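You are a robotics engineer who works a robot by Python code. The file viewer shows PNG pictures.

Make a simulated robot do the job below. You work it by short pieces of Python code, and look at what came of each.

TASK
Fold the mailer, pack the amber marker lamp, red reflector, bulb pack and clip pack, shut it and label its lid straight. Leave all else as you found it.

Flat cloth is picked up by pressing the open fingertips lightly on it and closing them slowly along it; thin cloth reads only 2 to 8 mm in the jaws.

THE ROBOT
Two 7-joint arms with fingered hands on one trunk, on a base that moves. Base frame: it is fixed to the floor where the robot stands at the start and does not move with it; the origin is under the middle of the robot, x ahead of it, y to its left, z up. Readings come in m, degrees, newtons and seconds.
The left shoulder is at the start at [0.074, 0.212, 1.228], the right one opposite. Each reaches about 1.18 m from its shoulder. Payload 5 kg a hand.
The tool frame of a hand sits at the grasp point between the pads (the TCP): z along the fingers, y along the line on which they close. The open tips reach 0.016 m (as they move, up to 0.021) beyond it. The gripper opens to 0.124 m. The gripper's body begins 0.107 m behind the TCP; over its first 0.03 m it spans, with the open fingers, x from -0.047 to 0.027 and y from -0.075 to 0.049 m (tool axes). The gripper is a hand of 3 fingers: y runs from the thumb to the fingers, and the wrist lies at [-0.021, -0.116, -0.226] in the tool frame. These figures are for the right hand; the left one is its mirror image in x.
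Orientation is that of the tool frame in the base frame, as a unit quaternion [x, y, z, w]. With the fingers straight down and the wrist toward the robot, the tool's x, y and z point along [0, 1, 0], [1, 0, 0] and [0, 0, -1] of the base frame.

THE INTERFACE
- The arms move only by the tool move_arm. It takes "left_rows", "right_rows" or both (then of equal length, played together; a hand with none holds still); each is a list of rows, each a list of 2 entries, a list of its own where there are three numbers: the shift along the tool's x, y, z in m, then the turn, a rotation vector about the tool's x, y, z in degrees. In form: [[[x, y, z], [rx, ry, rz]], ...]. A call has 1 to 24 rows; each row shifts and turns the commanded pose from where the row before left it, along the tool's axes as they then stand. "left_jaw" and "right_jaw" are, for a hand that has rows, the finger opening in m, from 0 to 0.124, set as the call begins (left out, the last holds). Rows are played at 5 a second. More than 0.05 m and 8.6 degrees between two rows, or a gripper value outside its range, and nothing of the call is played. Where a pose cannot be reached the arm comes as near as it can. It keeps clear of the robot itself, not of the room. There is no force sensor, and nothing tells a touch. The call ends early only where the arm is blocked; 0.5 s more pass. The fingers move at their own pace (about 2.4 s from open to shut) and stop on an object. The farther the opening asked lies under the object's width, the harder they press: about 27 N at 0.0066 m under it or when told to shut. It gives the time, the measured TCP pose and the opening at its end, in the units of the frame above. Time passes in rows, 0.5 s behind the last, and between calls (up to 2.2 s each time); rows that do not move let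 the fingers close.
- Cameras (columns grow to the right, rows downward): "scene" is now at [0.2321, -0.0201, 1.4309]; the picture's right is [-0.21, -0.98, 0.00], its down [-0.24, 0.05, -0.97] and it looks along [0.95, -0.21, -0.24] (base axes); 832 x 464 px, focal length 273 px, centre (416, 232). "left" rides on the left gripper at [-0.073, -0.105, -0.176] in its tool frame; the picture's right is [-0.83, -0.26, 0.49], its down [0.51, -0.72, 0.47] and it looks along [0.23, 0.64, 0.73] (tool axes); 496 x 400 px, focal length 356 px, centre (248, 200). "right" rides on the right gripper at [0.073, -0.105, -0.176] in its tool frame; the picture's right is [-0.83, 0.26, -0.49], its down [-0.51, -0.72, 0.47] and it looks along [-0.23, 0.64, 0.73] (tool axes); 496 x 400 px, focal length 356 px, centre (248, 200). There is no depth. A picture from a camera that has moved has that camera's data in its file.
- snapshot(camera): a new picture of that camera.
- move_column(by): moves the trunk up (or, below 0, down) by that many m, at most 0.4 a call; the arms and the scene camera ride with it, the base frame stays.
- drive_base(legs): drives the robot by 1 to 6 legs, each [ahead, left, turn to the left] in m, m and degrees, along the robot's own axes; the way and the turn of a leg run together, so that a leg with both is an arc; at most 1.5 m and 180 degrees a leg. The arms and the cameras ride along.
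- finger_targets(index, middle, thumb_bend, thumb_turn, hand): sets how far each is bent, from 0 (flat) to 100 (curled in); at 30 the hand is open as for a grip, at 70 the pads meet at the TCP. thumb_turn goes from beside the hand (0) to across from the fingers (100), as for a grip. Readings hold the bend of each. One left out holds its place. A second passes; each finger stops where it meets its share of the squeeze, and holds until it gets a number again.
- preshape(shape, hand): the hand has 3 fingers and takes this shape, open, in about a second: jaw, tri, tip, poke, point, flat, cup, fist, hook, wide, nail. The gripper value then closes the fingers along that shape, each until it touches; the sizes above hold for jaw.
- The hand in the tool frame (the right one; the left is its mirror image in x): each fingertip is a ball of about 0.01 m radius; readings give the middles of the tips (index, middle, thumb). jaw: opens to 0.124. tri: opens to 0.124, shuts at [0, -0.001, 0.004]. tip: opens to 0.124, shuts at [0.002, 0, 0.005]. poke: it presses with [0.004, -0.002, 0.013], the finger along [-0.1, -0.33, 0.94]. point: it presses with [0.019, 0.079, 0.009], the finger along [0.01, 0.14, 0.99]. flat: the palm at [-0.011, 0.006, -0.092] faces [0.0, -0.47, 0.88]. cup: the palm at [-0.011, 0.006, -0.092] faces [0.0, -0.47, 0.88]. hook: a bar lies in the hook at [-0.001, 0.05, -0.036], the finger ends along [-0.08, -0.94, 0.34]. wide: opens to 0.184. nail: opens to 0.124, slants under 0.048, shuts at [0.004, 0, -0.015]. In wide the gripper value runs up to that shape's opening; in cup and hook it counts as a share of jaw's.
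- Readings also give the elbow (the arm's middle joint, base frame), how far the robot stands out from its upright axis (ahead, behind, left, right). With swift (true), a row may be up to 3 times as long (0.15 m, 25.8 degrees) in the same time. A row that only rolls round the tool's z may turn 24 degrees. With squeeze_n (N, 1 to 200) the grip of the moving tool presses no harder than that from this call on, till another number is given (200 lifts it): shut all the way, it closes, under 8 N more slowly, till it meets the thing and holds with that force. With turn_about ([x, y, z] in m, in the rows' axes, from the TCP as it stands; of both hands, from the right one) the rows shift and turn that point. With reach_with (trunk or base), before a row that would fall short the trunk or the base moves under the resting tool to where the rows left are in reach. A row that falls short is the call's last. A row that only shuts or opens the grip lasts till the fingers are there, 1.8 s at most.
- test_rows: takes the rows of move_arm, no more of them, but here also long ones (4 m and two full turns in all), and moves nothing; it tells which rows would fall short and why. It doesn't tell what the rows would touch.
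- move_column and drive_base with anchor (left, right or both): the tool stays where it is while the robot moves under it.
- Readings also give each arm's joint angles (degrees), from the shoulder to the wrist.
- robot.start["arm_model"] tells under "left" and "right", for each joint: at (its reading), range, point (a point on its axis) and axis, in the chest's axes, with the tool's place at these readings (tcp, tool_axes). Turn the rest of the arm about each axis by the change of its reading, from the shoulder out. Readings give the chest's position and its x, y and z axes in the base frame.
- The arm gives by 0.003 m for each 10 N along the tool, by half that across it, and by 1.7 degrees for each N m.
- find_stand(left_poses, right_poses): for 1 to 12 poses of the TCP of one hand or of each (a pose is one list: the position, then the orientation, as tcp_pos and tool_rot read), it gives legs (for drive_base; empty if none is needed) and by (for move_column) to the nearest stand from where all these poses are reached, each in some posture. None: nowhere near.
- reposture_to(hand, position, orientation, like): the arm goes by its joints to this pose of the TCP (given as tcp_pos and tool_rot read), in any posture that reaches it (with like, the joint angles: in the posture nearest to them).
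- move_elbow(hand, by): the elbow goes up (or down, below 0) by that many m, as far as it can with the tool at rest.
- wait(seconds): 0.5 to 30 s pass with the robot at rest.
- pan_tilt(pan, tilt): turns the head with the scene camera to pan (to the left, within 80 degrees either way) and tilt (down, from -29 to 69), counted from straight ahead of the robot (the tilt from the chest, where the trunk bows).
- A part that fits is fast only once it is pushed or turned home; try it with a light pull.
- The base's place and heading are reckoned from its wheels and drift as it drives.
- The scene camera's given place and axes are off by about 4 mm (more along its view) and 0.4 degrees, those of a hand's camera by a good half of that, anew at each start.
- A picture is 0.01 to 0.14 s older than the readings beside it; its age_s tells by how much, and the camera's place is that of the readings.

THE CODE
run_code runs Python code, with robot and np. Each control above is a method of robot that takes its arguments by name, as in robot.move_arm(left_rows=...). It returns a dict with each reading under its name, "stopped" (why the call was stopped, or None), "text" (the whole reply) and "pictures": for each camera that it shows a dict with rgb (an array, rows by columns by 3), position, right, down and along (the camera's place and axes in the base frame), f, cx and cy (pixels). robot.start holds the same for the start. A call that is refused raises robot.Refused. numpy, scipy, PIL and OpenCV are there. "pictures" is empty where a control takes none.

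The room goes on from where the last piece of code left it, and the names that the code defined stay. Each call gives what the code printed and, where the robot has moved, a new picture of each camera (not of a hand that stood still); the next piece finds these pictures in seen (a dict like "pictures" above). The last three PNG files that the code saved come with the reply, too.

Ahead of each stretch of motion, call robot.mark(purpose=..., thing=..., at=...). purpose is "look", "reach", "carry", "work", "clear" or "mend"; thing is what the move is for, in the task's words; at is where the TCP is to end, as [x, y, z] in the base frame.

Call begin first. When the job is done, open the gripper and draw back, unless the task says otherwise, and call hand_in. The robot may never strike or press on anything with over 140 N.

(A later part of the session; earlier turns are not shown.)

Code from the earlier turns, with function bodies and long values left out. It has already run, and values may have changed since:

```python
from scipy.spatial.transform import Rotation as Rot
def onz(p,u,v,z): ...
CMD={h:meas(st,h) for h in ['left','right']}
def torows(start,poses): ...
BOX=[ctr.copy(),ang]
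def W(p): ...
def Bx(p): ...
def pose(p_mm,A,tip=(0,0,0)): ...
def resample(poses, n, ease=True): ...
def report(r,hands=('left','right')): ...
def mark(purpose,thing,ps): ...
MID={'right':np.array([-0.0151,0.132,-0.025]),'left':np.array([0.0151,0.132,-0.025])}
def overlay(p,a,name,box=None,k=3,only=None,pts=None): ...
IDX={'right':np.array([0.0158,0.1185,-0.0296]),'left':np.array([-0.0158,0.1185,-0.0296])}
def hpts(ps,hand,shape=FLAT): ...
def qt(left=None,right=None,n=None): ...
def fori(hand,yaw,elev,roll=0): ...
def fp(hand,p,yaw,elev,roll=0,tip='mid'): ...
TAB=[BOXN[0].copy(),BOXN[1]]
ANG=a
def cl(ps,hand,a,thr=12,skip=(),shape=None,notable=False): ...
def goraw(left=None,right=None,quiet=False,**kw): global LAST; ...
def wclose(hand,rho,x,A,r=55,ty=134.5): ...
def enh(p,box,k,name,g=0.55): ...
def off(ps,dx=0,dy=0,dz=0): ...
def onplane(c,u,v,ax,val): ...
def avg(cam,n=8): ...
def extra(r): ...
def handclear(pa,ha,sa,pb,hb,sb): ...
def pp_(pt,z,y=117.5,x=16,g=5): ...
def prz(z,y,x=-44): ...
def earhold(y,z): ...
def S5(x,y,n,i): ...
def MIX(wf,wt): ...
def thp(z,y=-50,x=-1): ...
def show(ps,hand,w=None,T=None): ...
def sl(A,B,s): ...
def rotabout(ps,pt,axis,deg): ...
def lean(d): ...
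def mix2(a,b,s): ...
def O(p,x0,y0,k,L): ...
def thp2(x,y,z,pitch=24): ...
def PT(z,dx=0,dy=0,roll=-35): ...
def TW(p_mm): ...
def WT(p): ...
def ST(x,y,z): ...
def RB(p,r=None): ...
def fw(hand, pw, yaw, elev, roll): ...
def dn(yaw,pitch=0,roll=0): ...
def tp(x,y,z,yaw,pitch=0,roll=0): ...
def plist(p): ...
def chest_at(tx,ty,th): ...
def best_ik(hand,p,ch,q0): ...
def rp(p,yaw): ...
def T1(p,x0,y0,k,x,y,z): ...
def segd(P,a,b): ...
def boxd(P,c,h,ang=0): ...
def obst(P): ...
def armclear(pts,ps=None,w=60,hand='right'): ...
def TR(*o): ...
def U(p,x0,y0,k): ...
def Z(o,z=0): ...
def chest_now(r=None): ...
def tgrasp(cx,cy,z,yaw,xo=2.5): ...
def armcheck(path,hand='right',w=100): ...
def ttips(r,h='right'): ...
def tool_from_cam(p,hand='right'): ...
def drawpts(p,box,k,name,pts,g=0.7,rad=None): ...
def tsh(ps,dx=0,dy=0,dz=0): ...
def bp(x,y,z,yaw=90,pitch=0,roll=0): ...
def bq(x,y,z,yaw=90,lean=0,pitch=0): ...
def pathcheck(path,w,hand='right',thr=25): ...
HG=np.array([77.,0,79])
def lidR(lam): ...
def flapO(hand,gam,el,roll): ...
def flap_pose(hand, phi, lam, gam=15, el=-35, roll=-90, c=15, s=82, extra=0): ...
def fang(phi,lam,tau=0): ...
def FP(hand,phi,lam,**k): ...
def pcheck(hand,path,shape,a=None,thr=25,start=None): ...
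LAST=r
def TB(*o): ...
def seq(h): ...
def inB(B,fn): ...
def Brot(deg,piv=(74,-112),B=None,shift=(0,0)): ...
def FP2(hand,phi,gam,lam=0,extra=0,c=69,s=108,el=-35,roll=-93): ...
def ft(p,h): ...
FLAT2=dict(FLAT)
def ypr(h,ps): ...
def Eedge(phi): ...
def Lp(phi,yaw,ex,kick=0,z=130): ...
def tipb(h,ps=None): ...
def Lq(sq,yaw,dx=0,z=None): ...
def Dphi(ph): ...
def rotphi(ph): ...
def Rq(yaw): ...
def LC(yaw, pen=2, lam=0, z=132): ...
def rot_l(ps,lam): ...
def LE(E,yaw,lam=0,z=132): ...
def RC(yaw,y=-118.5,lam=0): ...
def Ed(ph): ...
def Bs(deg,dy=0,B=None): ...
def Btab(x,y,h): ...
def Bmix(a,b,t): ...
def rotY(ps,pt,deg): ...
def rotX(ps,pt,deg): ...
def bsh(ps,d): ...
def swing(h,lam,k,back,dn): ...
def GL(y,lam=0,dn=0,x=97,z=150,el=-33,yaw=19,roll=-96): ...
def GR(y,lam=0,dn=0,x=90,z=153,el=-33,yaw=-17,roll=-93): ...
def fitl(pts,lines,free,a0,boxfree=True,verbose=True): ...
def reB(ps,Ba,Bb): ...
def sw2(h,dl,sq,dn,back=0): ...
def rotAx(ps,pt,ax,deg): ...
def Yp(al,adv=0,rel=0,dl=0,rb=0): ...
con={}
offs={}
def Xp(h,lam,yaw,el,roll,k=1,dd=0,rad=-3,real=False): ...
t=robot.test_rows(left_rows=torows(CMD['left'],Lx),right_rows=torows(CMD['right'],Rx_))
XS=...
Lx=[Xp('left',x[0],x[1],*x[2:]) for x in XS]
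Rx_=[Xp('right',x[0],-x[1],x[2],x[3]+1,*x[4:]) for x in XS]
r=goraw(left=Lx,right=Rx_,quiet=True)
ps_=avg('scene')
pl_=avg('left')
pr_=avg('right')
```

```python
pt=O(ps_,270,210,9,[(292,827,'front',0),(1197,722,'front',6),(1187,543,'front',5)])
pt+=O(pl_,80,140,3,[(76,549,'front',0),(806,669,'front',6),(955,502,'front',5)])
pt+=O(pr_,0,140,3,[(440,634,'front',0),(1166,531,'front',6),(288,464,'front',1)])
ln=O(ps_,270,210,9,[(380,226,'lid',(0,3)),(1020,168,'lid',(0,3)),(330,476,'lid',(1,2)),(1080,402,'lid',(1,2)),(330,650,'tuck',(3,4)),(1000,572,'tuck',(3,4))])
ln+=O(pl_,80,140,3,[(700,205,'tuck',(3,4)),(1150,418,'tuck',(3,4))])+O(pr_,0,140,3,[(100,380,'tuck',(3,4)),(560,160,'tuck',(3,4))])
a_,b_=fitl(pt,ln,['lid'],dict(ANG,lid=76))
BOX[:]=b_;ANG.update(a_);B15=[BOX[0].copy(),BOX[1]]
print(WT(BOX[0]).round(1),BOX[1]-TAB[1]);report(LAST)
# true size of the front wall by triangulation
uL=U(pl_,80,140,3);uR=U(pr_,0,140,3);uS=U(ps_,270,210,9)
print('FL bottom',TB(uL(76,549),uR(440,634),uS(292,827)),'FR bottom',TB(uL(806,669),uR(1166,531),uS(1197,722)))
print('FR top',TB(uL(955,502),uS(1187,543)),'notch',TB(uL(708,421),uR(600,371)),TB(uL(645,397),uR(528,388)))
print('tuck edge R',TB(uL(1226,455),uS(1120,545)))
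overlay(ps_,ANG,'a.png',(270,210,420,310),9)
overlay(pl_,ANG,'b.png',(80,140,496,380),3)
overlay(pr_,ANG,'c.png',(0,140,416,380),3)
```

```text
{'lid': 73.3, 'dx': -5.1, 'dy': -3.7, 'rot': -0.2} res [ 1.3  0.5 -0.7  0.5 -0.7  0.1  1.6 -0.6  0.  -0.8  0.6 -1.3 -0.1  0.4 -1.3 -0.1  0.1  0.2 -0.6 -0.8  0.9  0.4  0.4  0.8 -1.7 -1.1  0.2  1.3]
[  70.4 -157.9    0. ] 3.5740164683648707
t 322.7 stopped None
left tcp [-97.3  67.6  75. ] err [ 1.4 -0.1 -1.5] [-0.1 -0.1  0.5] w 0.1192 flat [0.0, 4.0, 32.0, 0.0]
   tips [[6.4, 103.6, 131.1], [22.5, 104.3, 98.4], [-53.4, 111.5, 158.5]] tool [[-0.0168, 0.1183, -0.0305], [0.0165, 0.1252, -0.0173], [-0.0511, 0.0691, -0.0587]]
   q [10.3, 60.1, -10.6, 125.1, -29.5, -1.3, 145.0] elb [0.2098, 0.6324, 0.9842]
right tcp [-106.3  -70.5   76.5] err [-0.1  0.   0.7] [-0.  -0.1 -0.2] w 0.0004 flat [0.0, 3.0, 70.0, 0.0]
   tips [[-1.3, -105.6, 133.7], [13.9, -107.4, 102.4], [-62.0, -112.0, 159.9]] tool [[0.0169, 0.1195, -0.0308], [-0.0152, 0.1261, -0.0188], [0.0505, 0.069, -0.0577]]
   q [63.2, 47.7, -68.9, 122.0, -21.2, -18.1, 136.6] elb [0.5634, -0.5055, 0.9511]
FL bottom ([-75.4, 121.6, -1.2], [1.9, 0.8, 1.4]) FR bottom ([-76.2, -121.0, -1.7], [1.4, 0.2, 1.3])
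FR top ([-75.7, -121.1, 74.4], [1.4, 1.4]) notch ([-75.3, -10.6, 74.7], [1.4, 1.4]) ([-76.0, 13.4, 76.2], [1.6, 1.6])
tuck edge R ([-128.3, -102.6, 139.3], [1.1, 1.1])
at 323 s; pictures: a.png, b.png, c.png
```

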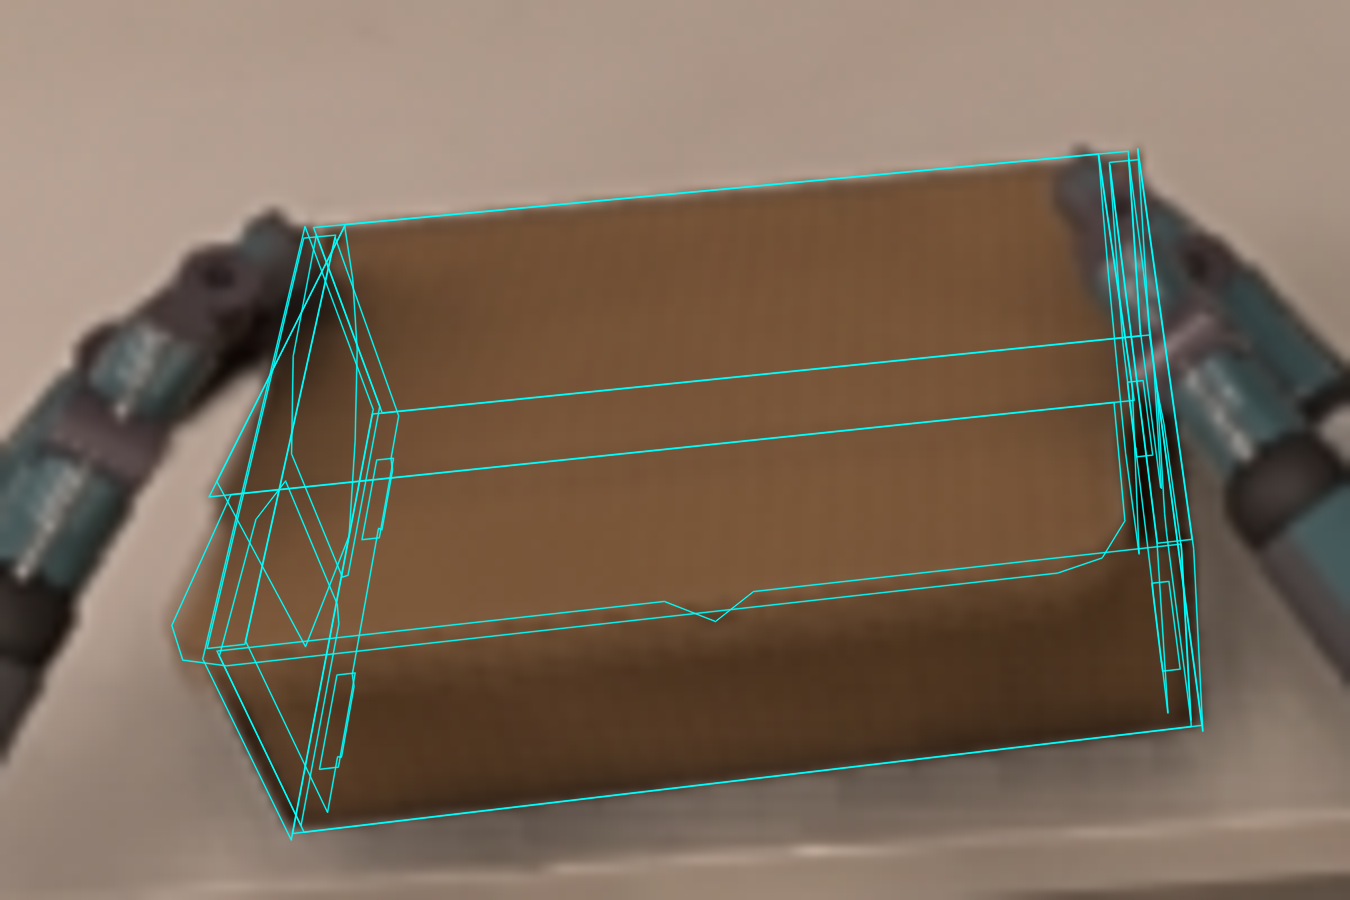

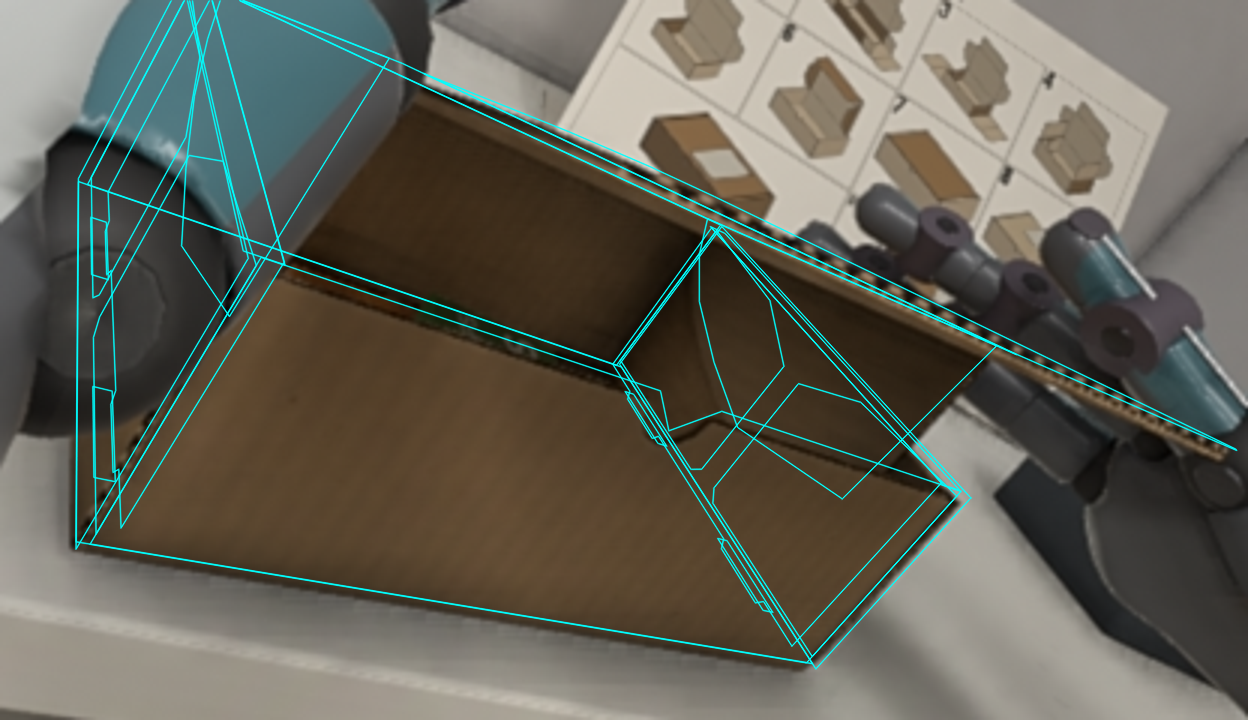

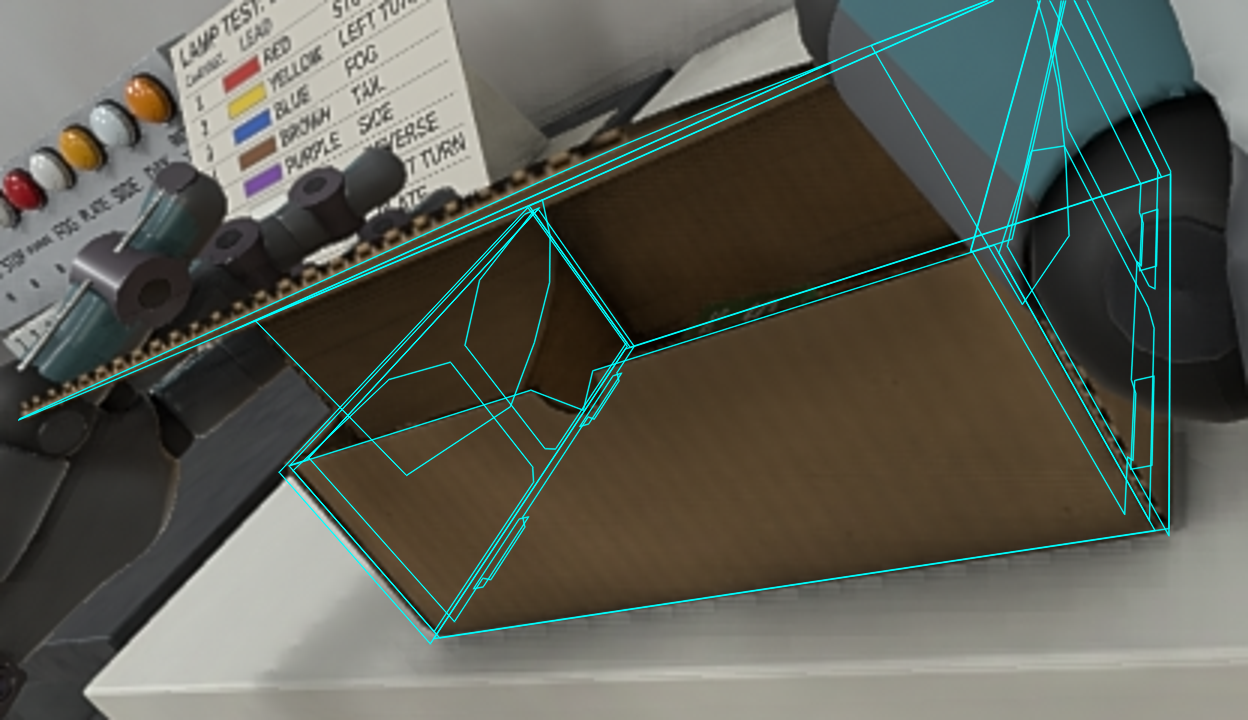

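```python
if abs(BOX[0][2]-B15[0][2])<1e-6: BOX[0]=BOX[0]-[0,0,0.002]
B16=[BOX[0].copy(),BOX[1]]
def tk(lam,tau,a,r=9,y=0):
    l_,t_=np.radians(lam),np.radians(lam+tau)
    C_=np.array([77-150*np.sin(l_),79+150*np.cos(l_)]);u=np.array([-np.sin(t_),np.cos(t_)]);n_=np.array([np.cos(t_),np.sin(t_)])
    b=C_+a*u+(1.5+r)*n_;return np.array([b[0],y,b[1]]),C_+72*u
YC=5
def TP(lam,tau,a,yaw,el,roll,r=9,d=(0,0,0)): return fp('right',tk(lam,tau,a,r,YC)[0]+d,yaw,el,roll)
RA=[fp('right',[2,-120,120],22,1,-63),fp('right',[-50,-115,150],27,-8,-56),fp('right',[-105,-65,170],32,-17,-49),TP(73,0,62,35,-20,-45,r=16)]
RB=[TP(76,0,62,35,-20,-45),TP(82,0,62,35,-19,-45),TP(88,0,62,35,-18,-45)]
TS=[(89.5,8,61,-17,-46),(89.5,20,60,-15,-48),(89,34,58,-12,-51),(88.5,47,56.5,-9,-54),(87.5,59,55,-6,-57),(85.5,70,54,-3,-60),(82,79,53,0,-63),(76,85,53,2,-65),(69,89,53,3,-66),(62,94,53,4,-67),(58,101,52,5,-68),(56.5,109,51,5,-69),(57.5,114,50,5,-70),(62,110,50,5,-70),(66,106,50,5,-70)]
RC_=[TP(l_,t_,a,35,el,ro) for l_,t_,a,el,ro in TS]
print('A',pcheck('right',RA,FLAT2,ANG,25))
for p,x in zip(RC_,TS):
    a=dict(ANG,lid=x[0],tuck=x[1]);print(x[:3],tipb('right',p).round(),tk(*x[:3])[1].round(),cl(p,'right',a,12,shape=FLAT2))
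print(qt(right=RA+RB),qt(right=RA+RB+RC_))
print(armcheck(RA+RB+RC_[:1],'right'),armcheck(RA+RB+RC_,'right'))
for yaw,el,ro,x in [(-70,-45,-60,91),(-60,-40,-60,93),(-75,-35,-60,91),(-80,-30,-50,90)]:
    LB=fp('left',[x,20,62],yaw,el,ro)
    LA=[fp('left',[35,115,115],-27,-3,-65),fp('left',[80,90,118],0.45*yaw-11,0.45*el,-63),fp('left',[103,45,95],0.85*yaw-3,0.85*el,-60),fp('left',[x+4,22,65],yaw,el,ro),LB]
    print(yaw,el,ro,cl(LB,'left',dict(ANG,lid=55,tuck=110),15,shape=FLAT2),pcheck('left',LA,FLAT2,ANG,8),qt(left=LA),armcheck(LA,'left'))
```

```text
A {'dR': (4, 'mid'), 'lid': (4, 'mid'), 'tuck': (9, 'mid'), 'oR': (24, 'mid'), 'iR': (25, 'mid'), 'sR': (25, 'mid')}
(89.5, 8, 61) [-135.    5.   83.] [-144.   71.] [(1, 'mid', 'tuck')]
(89.5, 20, 60) [-133.    5.   70.] [-141.   56.] [(1, 'mid', 'tuck')]
(89, 34, 58) [-127.    5.   59.] [-133.   42.] [(1, 'mid', 'tuck')]
(88.5, 47, 56.5) [-120.    5.   50.] [-123.   32.] [(1, 'mid', 'tuck')]
(87.5, 59, 55) [-112.    5.   45.] [-113.   26.] [(1, 'mid', 'tuck')]
(85.5, 70, 54) [-104.    5.   46.] [-102.   25.] [(1, 'mid', 'tuck')]
(82, 79, 53) [-99.   5.  53.] [-95.  32.] [(1, 'mid', 'tuck'), (12, 'mid', 'front')]
(76, 85, 53) [-96.   5.  69.] [-92.  47.] [(1, 'mid', 'tuck'), (9, 'mid', 'front')]
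(69, 89, 53) [-93.   5.  88.] [-90.  66.] [(1, 'mid', 'tuck'), (9, 'mid', 'front')]
(62, 94, 53) [-87.   5. 105.] [-85.  84.] [(1, 'mid', 'tuck')]
(58, 101, 52) [-79.   5. 114.] [-76.  91.] [(1, 'mid', 'tuck')]
(56.5, 109, 51) [-71.   5. 115.] [-66.  92.] [(1, 'mid', 'tuck')]
(57.5, 114, 50) [-67.   5. 112.] [-60.  88.] [(1, 'mid', 'tuck')]
(62, 110, 50) [-73.   5. 101.] [-65.  78.] [(1, 'mid', 'tuck')]
(66, 106, 50) [-77.   5.  92.] [-70.  69.] [(1, 'mid', 'tuck'), (5, 'mid', 'front')]
(9, 'ok') (15, 'ok')
(9, [98.0, 44.0, -104.0, 140.0, 14.0, -42.0, 113.0], [-260.0, -816.0, 274.0], {}) (15, [60.0, 44.0, -73.0, 124.0, -16.0, -8.0, 128.0], [-398.0, -802.0, 99.0], {'table': (85, 'palmA')})
-70 -45 -60 [(-1, 'idx', 'lid'), (1, 'idx', 'back'), (2, 'mid', 'back'), (2, 'mid', 'lid')] {'dL': (5, 'mid'), 'lid': (1, 'idx'), 'back': (1, 'idx')} (12, 'ok') (12, [144.0, 49.0, -144.0, 92.0, -25.0, 52.0, 171.0], [-203.0, 261.0, 527.0], {'table': (89, 'palmA')})
-60 -40 -60 [(0, 'mid', 'back'), (0, 'mid', 'lid'), (2, 'idx', 'back'), (2, 'idx', 'lid')] {'dL': (4, 'mid'), 'lid': (0, 'mid'), 'back': (0, 'mid')} (10, 'ok') (10, [146.0, 52.0, -147.0, 99.0, -20.0, 40.0, 172.0], [-225.0, 283.0, 526.0], {'table': (89, 'palmA')})
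-75 -35 -60 [(-1, 'idx', 'lid'), (2, 'idx', 'back'), (2, 'mid', 'back'), (2, 'mid', 'lid')] {'dL': (5, 'mid'), 'lid': (1, 'idx'), 'back': (2, 'idx')} (11, 'ok') (11, [119.0, 59.0, -110.0, 88.0, -39.0, 62.0, 170.0], [-236.0, 312.0, 401.0], {})
-80 -30 -50 [(-7, 'idx', 'lid'), (2, 'mid', 'back'), (2, 'mid', 'lid'), (3, 'idx', 'back')] {'dL': (5, 'mid'), 'lid': (-3, 'idx'), 'back': (2, 'mid')} (12, 'ok') (12, [97.0, 59.0, -78.0, 84.0, -53.0, 72.0, 162.0], [-249.0, 310.0, 314.0], {})
at 323 s; pictures: scene
```

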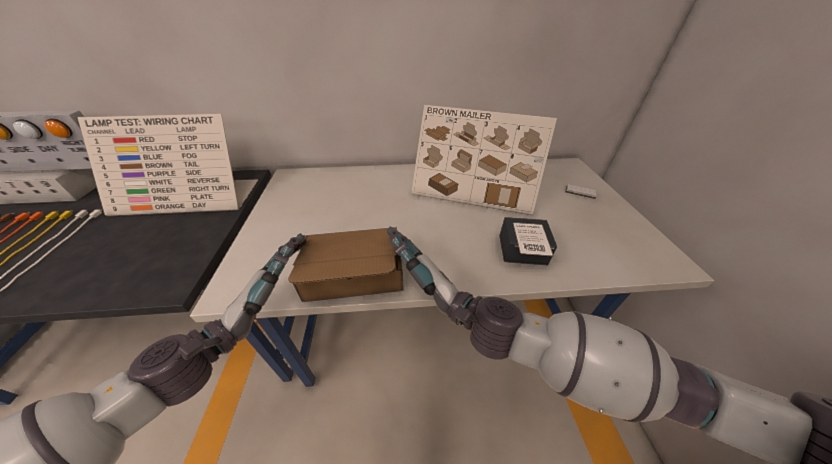

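```python
q0=np.array(LAST['left_joint angles']);ch=chest_now();res_=[]
for yaw in (-45,-55,-65,-75):
  for el in (-15,-25,-35):
    for ro in (-55,-70,-85,-100):
      for zt in (55,65):
        x=88.;p=fp('left',[x,45,zt],yaw,el,ro)
        for it in range(6):
            c=[k for k in cl(p,'left',dict(ANG,lid=55,tuck=110),30,shape=FLAT2,notable=True)]
            if c[0][0]>=0: break
            x+=-c[0][0]*1.1+0.3;p=fp('left',[x,45,zt],yaw,el,ro)
        q=q0
        for pp in resample([CMD['left'],p],4,False): q,e,pts=best_ik('left',pp,ch,q)
        ang=np.degrees(Rot.from_matrix(CMD['left'][1].T@p[1]).magnitude())
        res_.append((yaw,el,ro,zt,round(x),round(ang),q.round().tolist(),WT(pts[3]).round().tolist(),c[:3]))
for r_ in res_:
    if r_[4]<104 and abs(r_[6][6])<168: print(r_)
```

```text
(-65, -15, -55, 65, 101, 51, [64.0, 61.0, -44.0, 90.0, -53.0, 61.0, 165.0], [-340.0, 332.0, 216.0], [(0, 'mid', 'back'), (0, 'mid', 'lid'), (2, 'idx', 'lid')])
(-75, -15, -55, 65, 96, 60, [68.0, 56.0, -43.0, 82.0, -54.0, 76.0, 159.0], [-306.0, 307.0, 204.0], [(0, 'idx', 'lid'), (3, 'idx', 'back'), (4, 'mid', 'back')])
at 323 s; pictures: none, as the robot has not moved
```

```python
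for r_ in res_:
    if r_[4]<103 and r_[3]==65 and r_[2]>-90: print(r_)
for yaw,el,ro in [(-60,-30,-45),(-60,-35,-35),(-50,-40,-30),(-40,-45,-30),(-70,-25,-45)]:
    x=88.;zt=63;p=fp('left',[x,45,zt],yaw,el,ro)
    for it in range(8):
        c=cl(p,'left',dict(ANG,lid=55,tuck=110),30,shape=FLAT2,notable=True)
        if c[0][0]>=0: break
        x+=-c[0][0]*1.1+0.3;p=fp('left',[x,45,zt],yaw,el,ro)
    q=q0
    for pp in resample([CMD['left'],p],4,False): q,e,pts=best_ik('left',pp,ch,q)
    print(yaw,el,ro,round(x),round(np.degrees(Rot.from_matrix(CMD['left'][1].T@p[1]).magnitude())),q.round().tolist(),WT(pts[3]).round().tolist(),c[:4])
```

```text
(-45, -35, -55, 65, 98, 49, [145.0, 59.0, -147.0, 106.0, -21.0, 25.0, 172.0], [-264.0, 322.0, 502.0], [(0, 'mid', 'back'), (0, 'mid', 'lid'), (7, 'idx', 'back')])
(-45, -35, -70, 65, 98, 46, [145.0, 60.0, -147.0, 106.0, -7.0, 24.0, 172.0], [-269.0, 327.0, 495.0], [(0, 'mid', 'back'), (0, 'mid', 'lid'), (9, 'palmA', 'dL')])
(-45, -35, -85, 65, 101, 47, [144.0, 61.0, -147.0, 107.0, 6.0, 24.0, 172.0], [-272.0, 330.0, 488.0], [(0, 'mid', 'back'), (0, 'mid', 'lid'), (7, 'palmA', 'dL')])
(-55, -25, -55, 65, 100, 48, [115.0, 69.0, -109.0, 101.0, -39.0, 38.0, 172.0], [-308.0, 360.0, 386.0], [(0, 'mid', 'back'), (0, 'mid', 'lid'), (4, 'idx', 'lid')])
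(-55, -25, -70, 65, 101, 45, [119.0, 69.0, -116.0, 100.0, -24.0, 38.0, 172.0], [-302.0, 357.0, 395.0], [(0, 'mid', 'back'), (0, 'mid', 'lid'), (6, 'mid', 'dL')])
(-55, -25, -85, 65, 102, 47, [122.0, 68.0, -122.0, 99.0, -8.0, 38.0, 172.0], [-296.0, 354.0, 404.0], [(0, 'mid', 'back'), (0, 'mid', 'lid'), (4, 'mid', 'dL')])
(-55, -35, -55, 65, 95, 55, [144.0, 59.0, -144.0, 102.0, -27.0, 35.0, 172.0], [-261.0, 320.0, 499.0], [(0, 'mid', 'back'), (0, 'mid', 'lid'), (3, 'idx', 'lid')])
(-55, -35, -70, 65, 95, 52, [145.0, 58.0, -147.0, 101.0, -12.0, 36.0, 172.0], [-258.0, 317.0, 503.0], [(0, 'mid', 'back'), (0, 'mid', 'lid'), (10, 'idx', 'back')])
(-55, -35, -85, 65, 96, 52, [143.0, 59.0, -147.0, 100.0, 2.0, 37.0, 172.0], [-258.0, 320.0, 492.0], [(0, 'mid', 'back'), (0, 'mid', 'lid'), (13, 'mid', 'dL')])
(-65, -15, -55, 65, 101, 51, [64.0, 61.0, -44.0, 90.0, -53.0, 61.0, 165.0], [-340.0, 332.0, 216.0], [(0, 'mid', 'back'), (0, 'mid', 'lid'), (2, 'idx', 'lid')])
(-65, -15, -70, 65, 101, 49, [66.0, 62.0, -49.0, 89.0, -43.0, 62.0, 172.0], [-335.0, 334.0, 226.0], [(0, 'mid', 'back'), (0, 'mid', 'dL'), (0, 'mid', 'lid')])
(-65, -25, -55, 65, 95, 56, [87.0, 67.0, -72.0, 94.0, -51.0, 57.0, 172.0], [-311.0, 349.0, 303.0], [(0, 'mid', 'back'), (0, 'mid', 'lid'), (1, 'idx', 'lid')])
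(-65, -25, -70, 65, 95, 53, [105.0, 67.0, -97.0, 92.0, -31.0, 53.0, 172.0], [-295.0, 350.0, 354.0], [(0, 'mid', 'back'), (0, 'mid', 'lid'), (8, 'idx', 'lid')])
(-65, -25, -85, 65, 96, 54, [117.0, 65.0, -115.0, 91.0, -13.0, 52.0, 172.0], [-279.0, 343.0, 388.0], [(0, 'mid', 'back'), (0, 'mid', 'lid'), (6, 'mid', 'dL')])
(-65, -35, -55, 65, 92, 63, [129.0, 63.0, -122.0, 95.0, -38.0, 51.0, 172.0], [-265.0, 333.0, 435.0], [(0, 'idx', 'lid'), (0, 'mid', 'back'), (0, 'mid', 'lid')])
(-65, -35, -70, 65, 92, 59, [136.0, 60.0, -135.0, 94.0, -21.0, 49.0, 172.0], [-252.0, 320.0, 466.0], [(0, 'mid', 'back'), (0, 'mid', 'lid'), (7, 'idx', 'lid')])
(-65, -35, -85, 65, 93, 58, [141.0, 57.0, -145.0, 93.0, -3.0, 49.0, 172.0], [-240.0, 306.0, 491.0], [(1, 'mid', 'back'), (1, 'mid', 'lid'), (14, 'idx', 'back')])
(-75, -15, -55, 65, 96, 60, [68.0, 56.0, -43.0, 82.0, -54.0, 76.0, 159.0], [-306.0, 307.0, 204.0], [(0, 'idx', 'lid'), (3, 'idx', 'back'), (4, 'mid', 'back')])
(-75, -15, -70, 65, 92, 58, [67.0, 56.0, -44.0, 80.0, -47.0, 78.0, 169.0], [-308.0, 305.0, 200.0], [(0, 'mid', 'back'), (0, 'mid', 'lid'), (2, 'mid', 'dL')])
(-75, -15, -85, 65, 93, 60, [81.0, 60.0, -67.0, 79.0, -28.0, 73.0, 172.0], [-289.0, 321.0, 257.0], [(1, 'mid', 'back'), (1, 'mid', 'lid'), (1, 'mid', 'oL')])
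(-75, -25, -55, 65, 94, 65, [74.0, 57.0, -48.0, 85.0, -61.0, 77.0, 169.0], [-294.0, 312.0, 230.0], [(0, 'idx', 'lid'), (4, 'idx', 'back'), (4, 'mid', 'back')])
(-75, -25, -70, 65, 89, 62, [90.0, 62.0, -75.0, 84.0, -41.0, 70.0, 172.0], [-281.0, 330.0, 300.0], [(0, 'mid', 'back'), (0, 'mid', 'lid'), (4, 'idx', 'lid')])
(-75, -25, -85, 65, 89, 62, [110.0, 62.0, -105.0, 83.0, -19.0, 66.0, 172.0], [-260.0, 327.0, 363.0], [(0, 'mid', 'back'), (0, 'mid', 'lid'), (8, 'mid', 'dL')])
(-75, -35, -55, 65, 93, 70, [106.0, 62.0, -91.0, 87.0, -50.0, 69.0, 171.0], [-257.0, 325.0, 356.0], [(0, 'idx', 'lid'), (4, 'idx', 'back'), (5, 'mid', 'back')])
(-75, -35, -70, 65, 88, 66, [123.0, 60.0, -116.0, 86.0, -31.0, 63.0, 172.0], [-244.0, 318.0, 416.0], [(0, 'mid', 'back'), (0, 'mid', 'lid'), (4, 'idx', 'lid')])
(-75, -35, -85, 65, 88, 65, [134.0, 56.0, -136.0, 86.0, -11.0, 62.0, 172.0], [-226.0, 299.0, 463.0], [(0, 'mid', 'back'), (0, 'mid', 'lid'), (10, 'idx', 'lid')])
-60 -30 -45 103 60 [115.0, 67.0, -105.0, 98.0, -51.0, 47.0, 172.0] [-290.0, 349.0, 387.0] [(0, 'idx', 'back'), (0, 'idx', 'lid'), (6, 'mid', 'back'), (6, 'mid', 'lid')]
-60 -35 -35 110 68 [127.0, 63.0, -118.0, 98.0, -55.0, 46.0, 171.0] [-266.0, 334.0, 430.0] [(0, 'idx', 'back'), (0, 'idx', 'lid'), (14, 'mid', 'back'), (14, 'mid', 'lid')]
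-50 -40 -30 110 69 [148.0, 54.0, -147.0, 102.0, -43.0, 33.0, 172.0] [-238.0, 292.0, 533.0] [(1, 'idx', 'back'), (1, 'idx', 'lid'), (12, 'mid', 'back'), (12, 'mid', 'lid')]
-40 -45 -30 105 67 [144.0, 57.0, -136.0, 108.0, 108.0, -39.0, 30.0] [-247.0, 308.0, 508.0] [(1, 'idx', 'back'), (1, 'idx', 'lid'), (8, 'mid', 'back'), (8, 'mid', 'lid')]
-70 -25 -45 105 64 [73.0, 59.0, -48.0, 89.0, -65.0, 71.0, 166.0] [-303.0, 321.0, 236.0] [(0, 'idx', 'back'), (0, 'idx', 'lid'), (12, 'mid', 'back'), (12, 'mid', 'lid')]
at 323 s; pictures: none, as the robot has not moved
```

```python
YC=30
yaw,el,ro=-77,-19,-68
LB=fp('left',[91,35,66],yaw,el,ro)
print(cl(LB,'left',dict(ANG,lid=55,tuck=110),25,shape=FLAT2,notable=True))
LA=[fp('left',[35,118,114],-26,1,-66),fp('left',[80,105,116],-43,-6,-67),fp('left',[108,65,100],-64,-14,-68),fp('left',[100,38,72],-75,-18,-68),LB]
print(pcheck('left',LA,FLAT2,ANG,12),qt(left=LA),armcheck(LA,'left'))
RA=[fp('right',[2,-120,118],22,1,-63),fp('right',[-50,-112,148],27,-8,-56),fp('right',[-103,-50,167],32,-17,-49),TP(73,0,62,35,-20,-45,r=16)]
RB=[TP(76,0,62,35,-20,-45),TP(82,0,62,35,-19,-45),TP(87,0,62,35,-18,-45)]
print(pcheck('right',RA,FLAT2,ANG,15),qt(right=RA+RB))
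PR_=resample([CMD['right']]+RA+RB,17,True);PL_=[CMD['left']]*7+list(resample([CMD['left']]+LA,10,True))
for pL,pR in zip(PL_,PR_): print(tipb('left',pL).round(),tipb('right',pR).round())
print(np.linalg.norm(np.array(torows(CMD['left'],PL_)),axis=2).max(0),np.linalg.norm(np.array(torows(CMD['right'],PR_)),axis=2).max(0))
```

```text
[(2, 'mid', 'back'), (2, 'mid', 'lid'), (5, 'idx', 'lid'), (8, 'idx', 'back'), (10, 'mid', 'dL'), (12, 'palmA', 'oL')]
{'dL': (6, 'mid'), 'lid': (2, 'mid'), 'back': (2, 'mid')} (10, 'ok') (10, [73.0, 57.0, -51.0, 81.0, -49.0, 78.0, 170.0], [-290.0, 306.0, 223.0], {'table': (82, 'palmA')})
{'dR': (4, 'mid'), 'lid': (4, 'mid'), 'tuck': (9, 'mid')} (9, 'ok')
[ 26. 112. 106.] [  11. -117.  112.]
[ 26. 112. 106.] [  -1. -119.  120.]
[ 26. 112. 106.] [ -15. -117.  128.]
[ 26. 112. 106.] [ -29. -115.  136.]
[ 26. 112. 106.] [ -43. -113.  144.]
[ 26. 112. 106.] [ -56. -104.  151.]
[ 26. 112. 106.] [-70. -88. 156.]
[ 31. 115. 111.] [-83. -72. 161.]
[ 45. 115. 115.] [-97. -57. 165.]
[ 63. 110. 115.] [-106.  -37.  166.]
[ 79. 105. 116.] [-111.  -15.  163.]
[ 90.  93. 112.] [-115.    6.  161.]
[ 99.  80. 107.] [-120.   28.  158.]
[106.  68. 102.] [-126.   30.  141.]
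[105.  53.  88.] [-130.   30.  123.]
[101.  40.  74.] [-133.   30.  108.]
[91. 35. 66.] [-134.   30.  101.]
[0.02005443 6.95695882] [0.01951469 3.35652694]
at 323 s; pictures: scene
```

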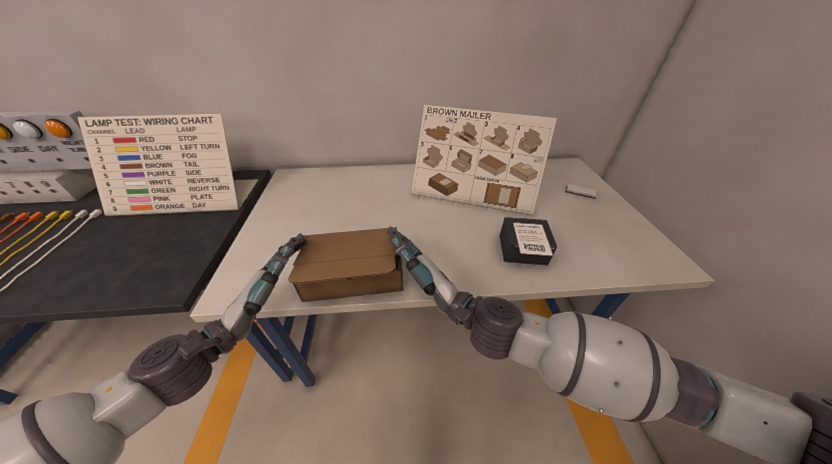

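```python
LB=fp('left',[99,35,66],yaw,el,ro)
LA=[fp('left',[35,120,116],-26,1,-66),fp('left',[82,107,120],-43,-6,-67),fp('left',[113,67,104],-64,-14,-68),fp('left',[107,40,74],-75,-18,-68),LB]
RA=[fp('right',[2,-122,120],22,1,-63),fp('right',[-50,-112,153],27,-8,-56),fp('right',[-103,-50,174],32,-17,-49),TP(73,0,62,35,-20,-45,r=20)]
RB=[TP(75,0,62,35,-20,-45),TP(82,0,62,35,-19,-45),TP(88,0,62,35,-18,-45)]
PR_=list(resample([CMD['right']]+RA,7,True))+list(resample([RA[-1]]+RB,9,True));PL_=[CMD['left']]*6+list(resample([CMD['left']]+LA,10,True))
t=robot.test_rows(left_rows=torows(CMD['left'],PL_),right_rows=torows(CMD['right'],PR_));print(t['text'][:200])
print(np.linalg.norm(np.array(torows(CMD['left'],PL_)),axis=2).max(0),np.linalg.norm(np.array(torows(CMD['right'],PR_)),axis=2).max(0))
if 'short' not in t['text']:
    mark('reach','mailer tuck flap',PR_[-1])
    r=goraw(left=PL_,right=PR_)
    ANG.update(lid=88)
    ps_=avg('scene');pl_=avg('left');pr_=avg('right')
    overlay(ps_,ANG,'a.png',(250,190,450,340),6)
    overlay(pl_,ANG,'b.png',None,2)
    overlay(pr_,ANG,'c.png',None,2)
```

```text
every row is in reach
left fingertips at the last pose, as now bent (base frame): [[0.982, 0.287, 0.916], [0.994, 0.289, 0.883], [0.953, 0.32, 0.965]]
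right fingertips at the last pose, as now bent (b
[0.02148402 6.95695882] [0.04245553 7.2800145 ]
t 327.0 stopped None
left tcp [ -4.3 119.1  82.3] err [ 1.8  0.9 -1.2] [-0.2 -0.  -0.2] w 0.1192 flat [0.0, 0.0, 32.0, 0.0]
   tips [[87.2, 37.7, 97.0], [99.5, 36.5, 64.4], [65.8, 76.2, 145.8]] tool [[-0.0168, 0.1183, -0.0305], [0.0149, 0.1309, -0.0236], [-0.0513, 0.0694, -0.0578]]
   q [74.1, 55.4, -50.1, 78.8, -49.3, 78.6, 170.3] elb [0.4811, 0.6223, 1.041]
right tcp [-267.9   20.6   84.4] err [ 0.8 -1.2  1.7] [ 0.1 -0.3 -0.2] w 0.0004 flat [0.0, 0.0, 70.0, 0.0]
   tips [[-152.4, 44.9, 124.1], [-134.8, 29.4, 98.0], [-204.7, 37.4, 164.2]] tool [[0.0169, 0.1195, -0.0308], [-0.0155, 0.131, -0.0242], [0.0505, 0.069, -0.0577]]
   q [92.1, 41.2, -94.3, 139.8, 22.0, -48.2, 103.9] elb [0.6938, -0.4527, 1.058]
at 327 s; pictures: scene, right, left, a.png, b.png, c.png
```

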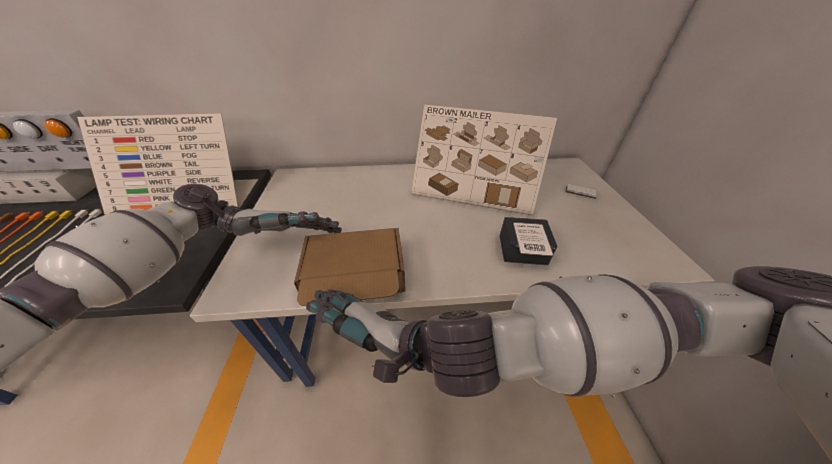

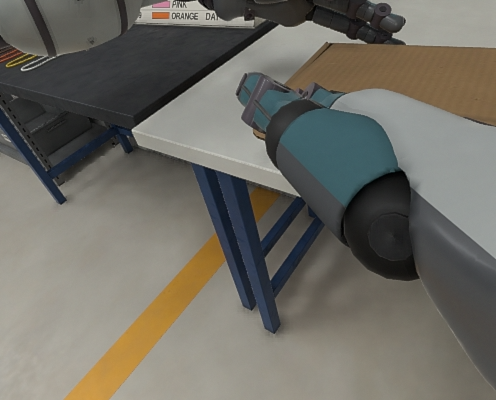

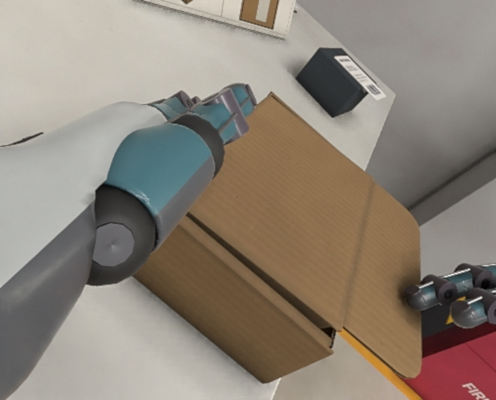

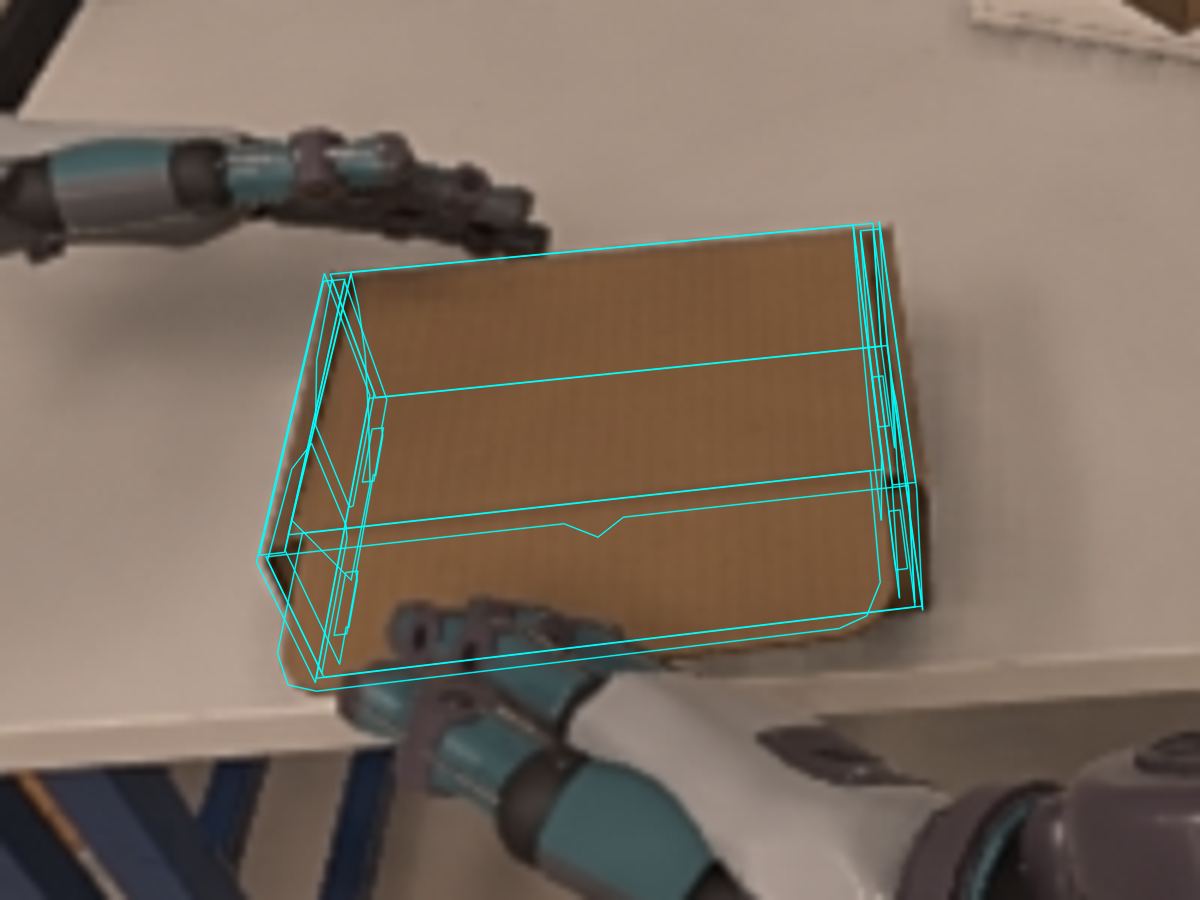

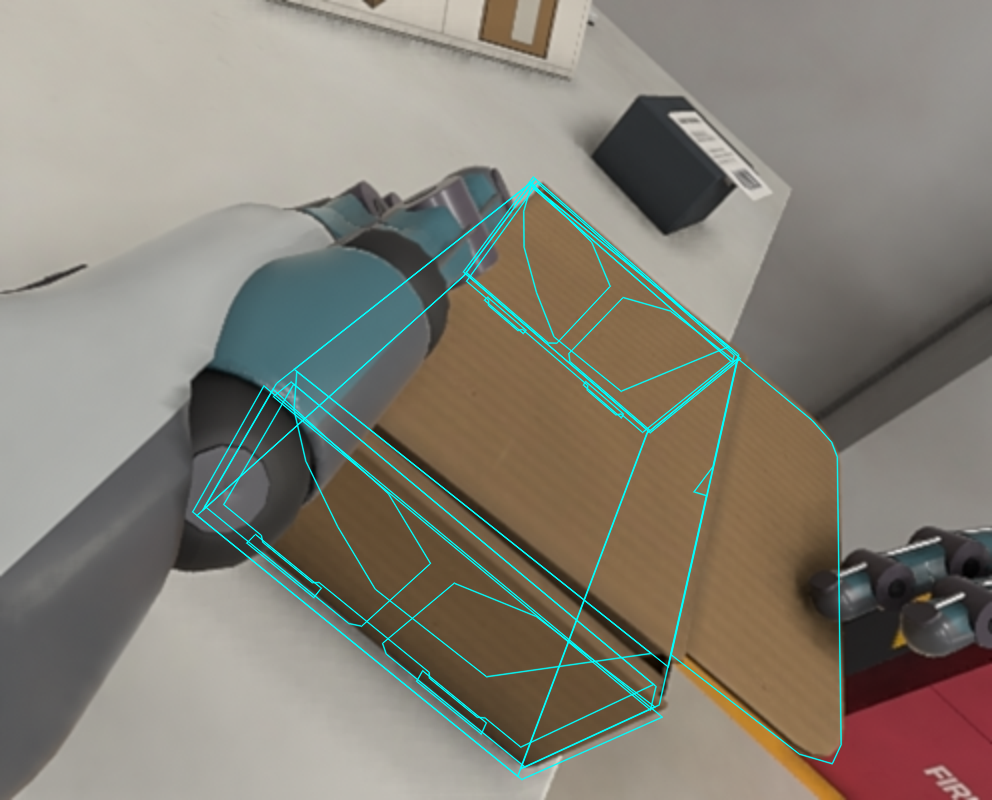

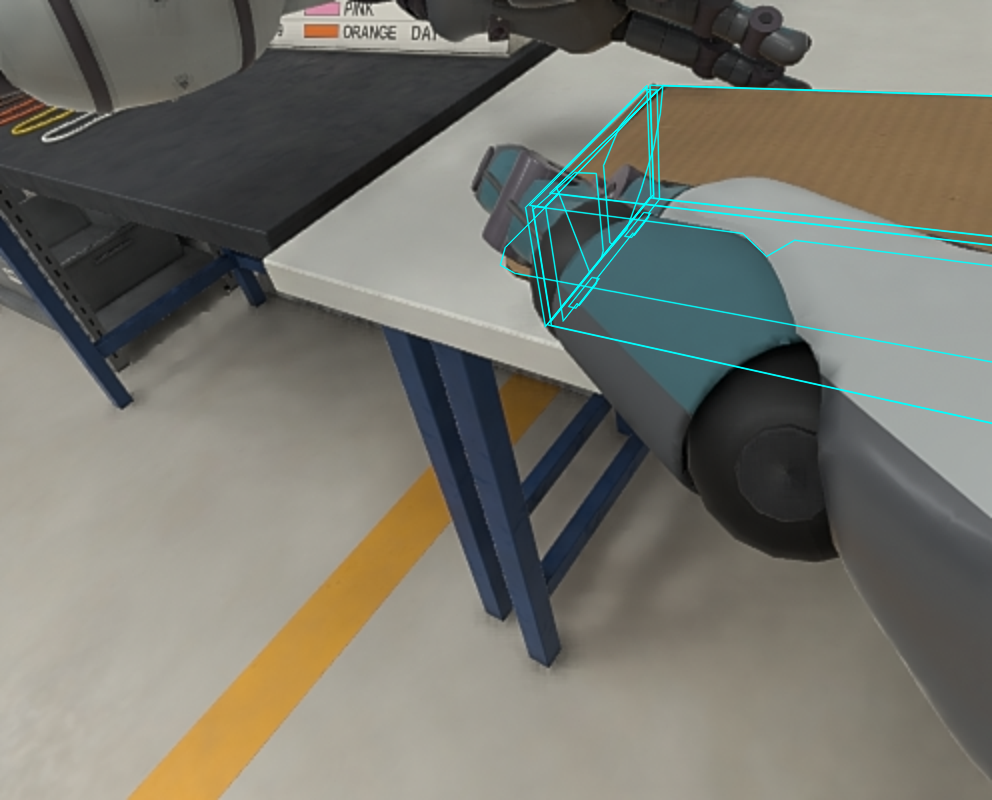

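```python
enh(pl_,(240,160,460,400),5,'b.png',0.6)
enh(ps_,(285,220,415,315),10,'a.png',0.7)
```

```text
at 327 s; pictures: b.png, a.png
```

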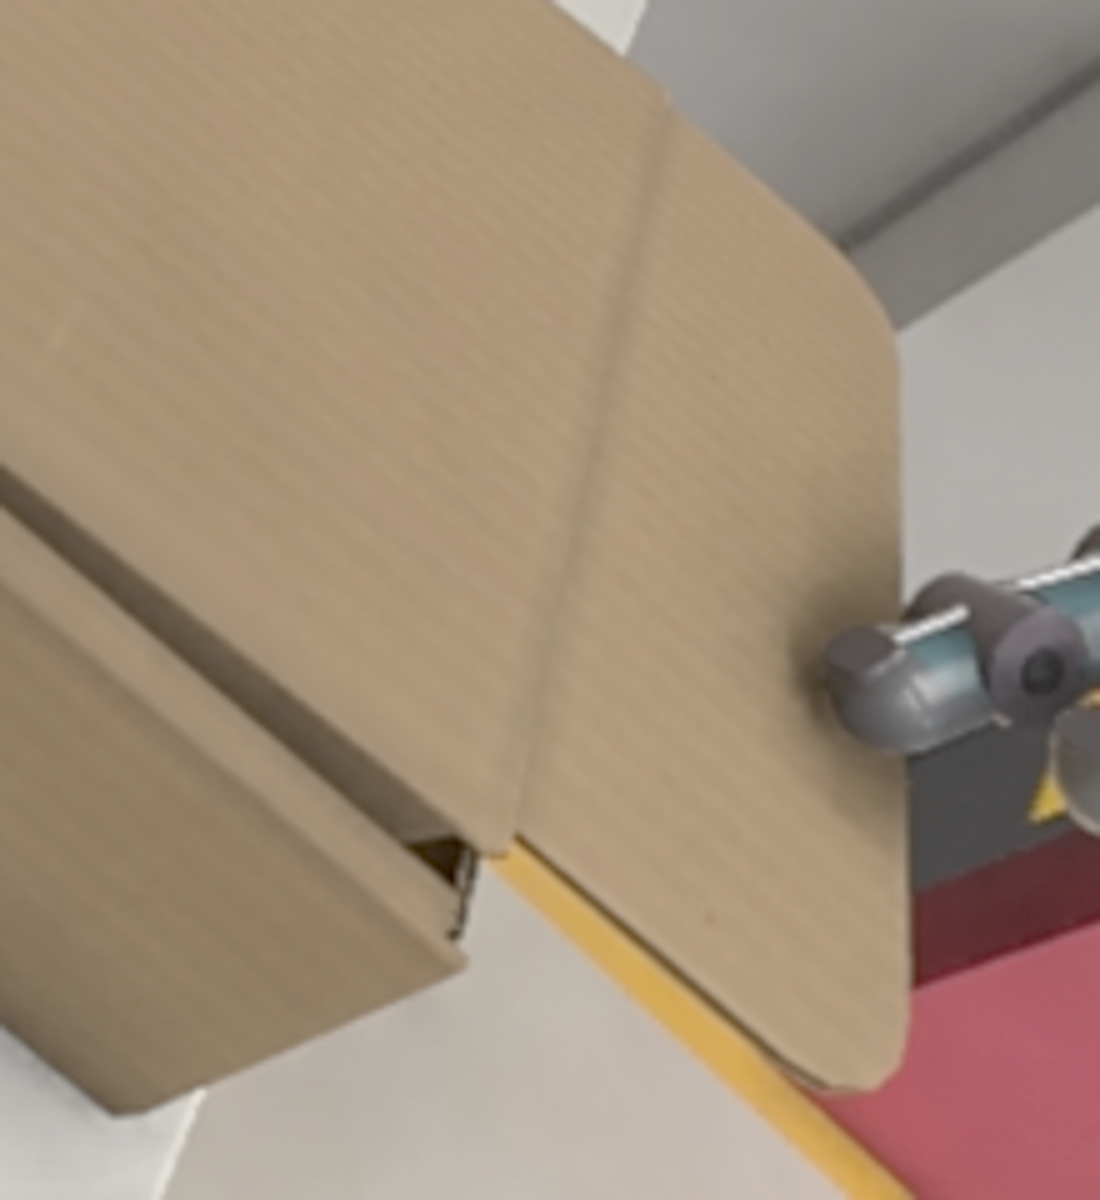

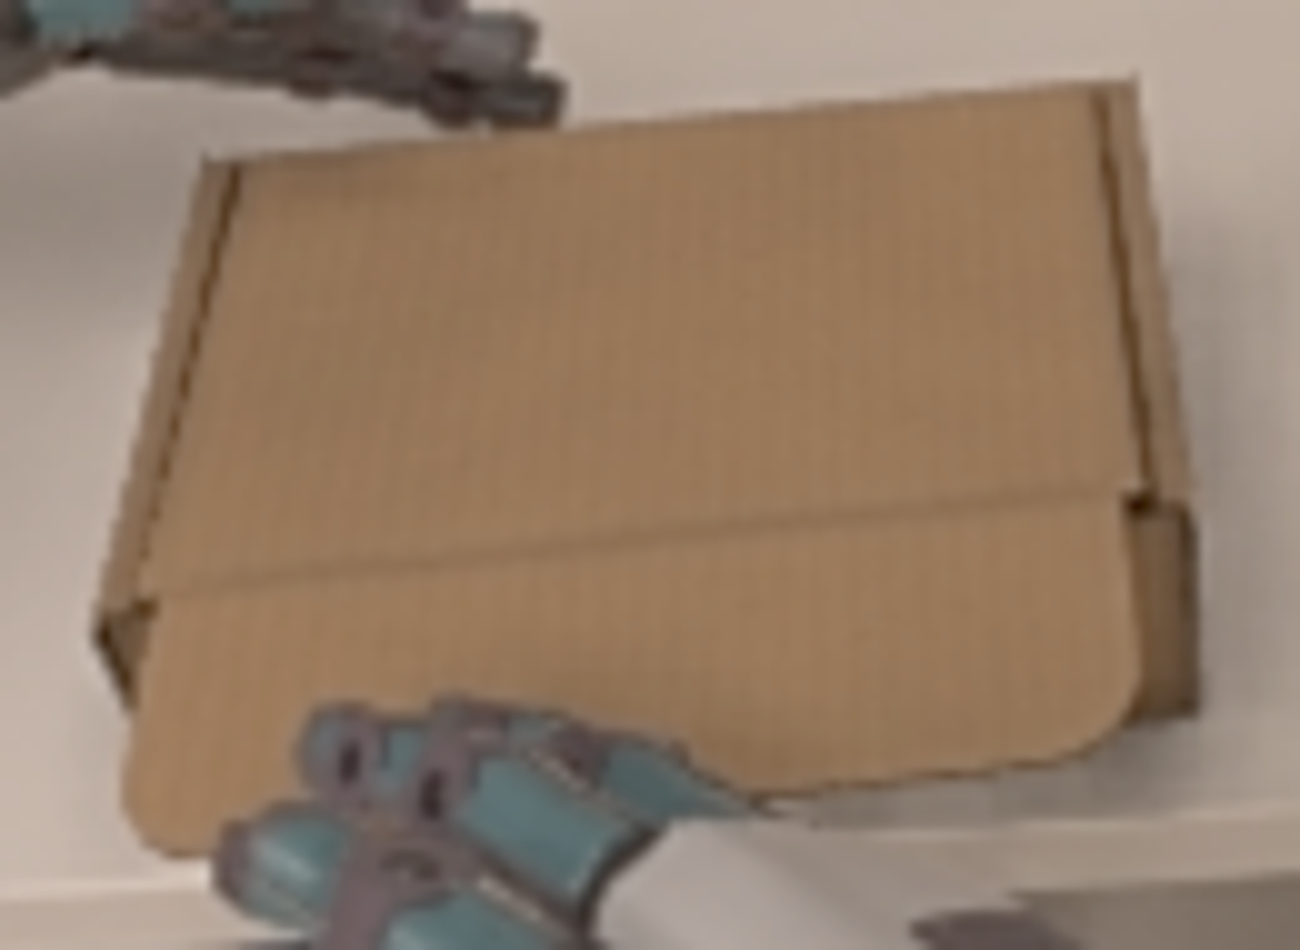

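```python
uL=U(pl_,240,160,5);uS=U(ps_,285,220,10)
print('crease L',TB(uL(517,835),uS(158,598)),'crease R',TB(uL(668,108),uS(1122,492)))
print('FL top',TB(uL(466,965),uS(92,632)))
for o in (uL(908,950),uL(900,380)): print('edge',(Bx(onz(*o,BOX[0][2]+0.088))*1000).round(1))
for o in (uS(780,798),uS(1040,765),uS(180,855)): print('edge s',(Bx(onz(*o,BOX[0][2]+0.088))*1000).round(1))
for o in (uS(203,153),uS(1137,75),uS(92,632),uS(1196,508)): print('top corners',(Bx(onz(*o,BOX[0][2]+0.079))*1000).round(1))
print((Bx(onz(*uL(120,1116),BOX[0][2]))*1000).round(1),(Bx(onz(*uS(1198,715),BOX[0][2]))*1000).round(1))
```

```text
crease L ([-77.5, 102.4, 86.3], [0.2, 0.2]) crease R ([-78.7, -109.1, 85.2], [1.6, 1.6])
FL top ([-79.1, 118.4, 79.0], [0.0, 0.0])
edge [-145.    70.1   88. ]
edge [-145.5  -73.2   88. ]
edge s [-150.4  -32.8   88. ]
edge s [-150.   -86.2   88. ]
edge s [-146.8   86.7   88. ]
top corners [ 78.1 118.2  79. ]
top corners [  74.2 -127.7   79. ]
top corners [-79.2 118.4  79. ]
top corners [ -78.8 -126.5   79. ]
[-79.8 116.2   0. ] [ -79.1 -124.8    0. ]
at 327 s; pictures: none, as the robot has not moved
```

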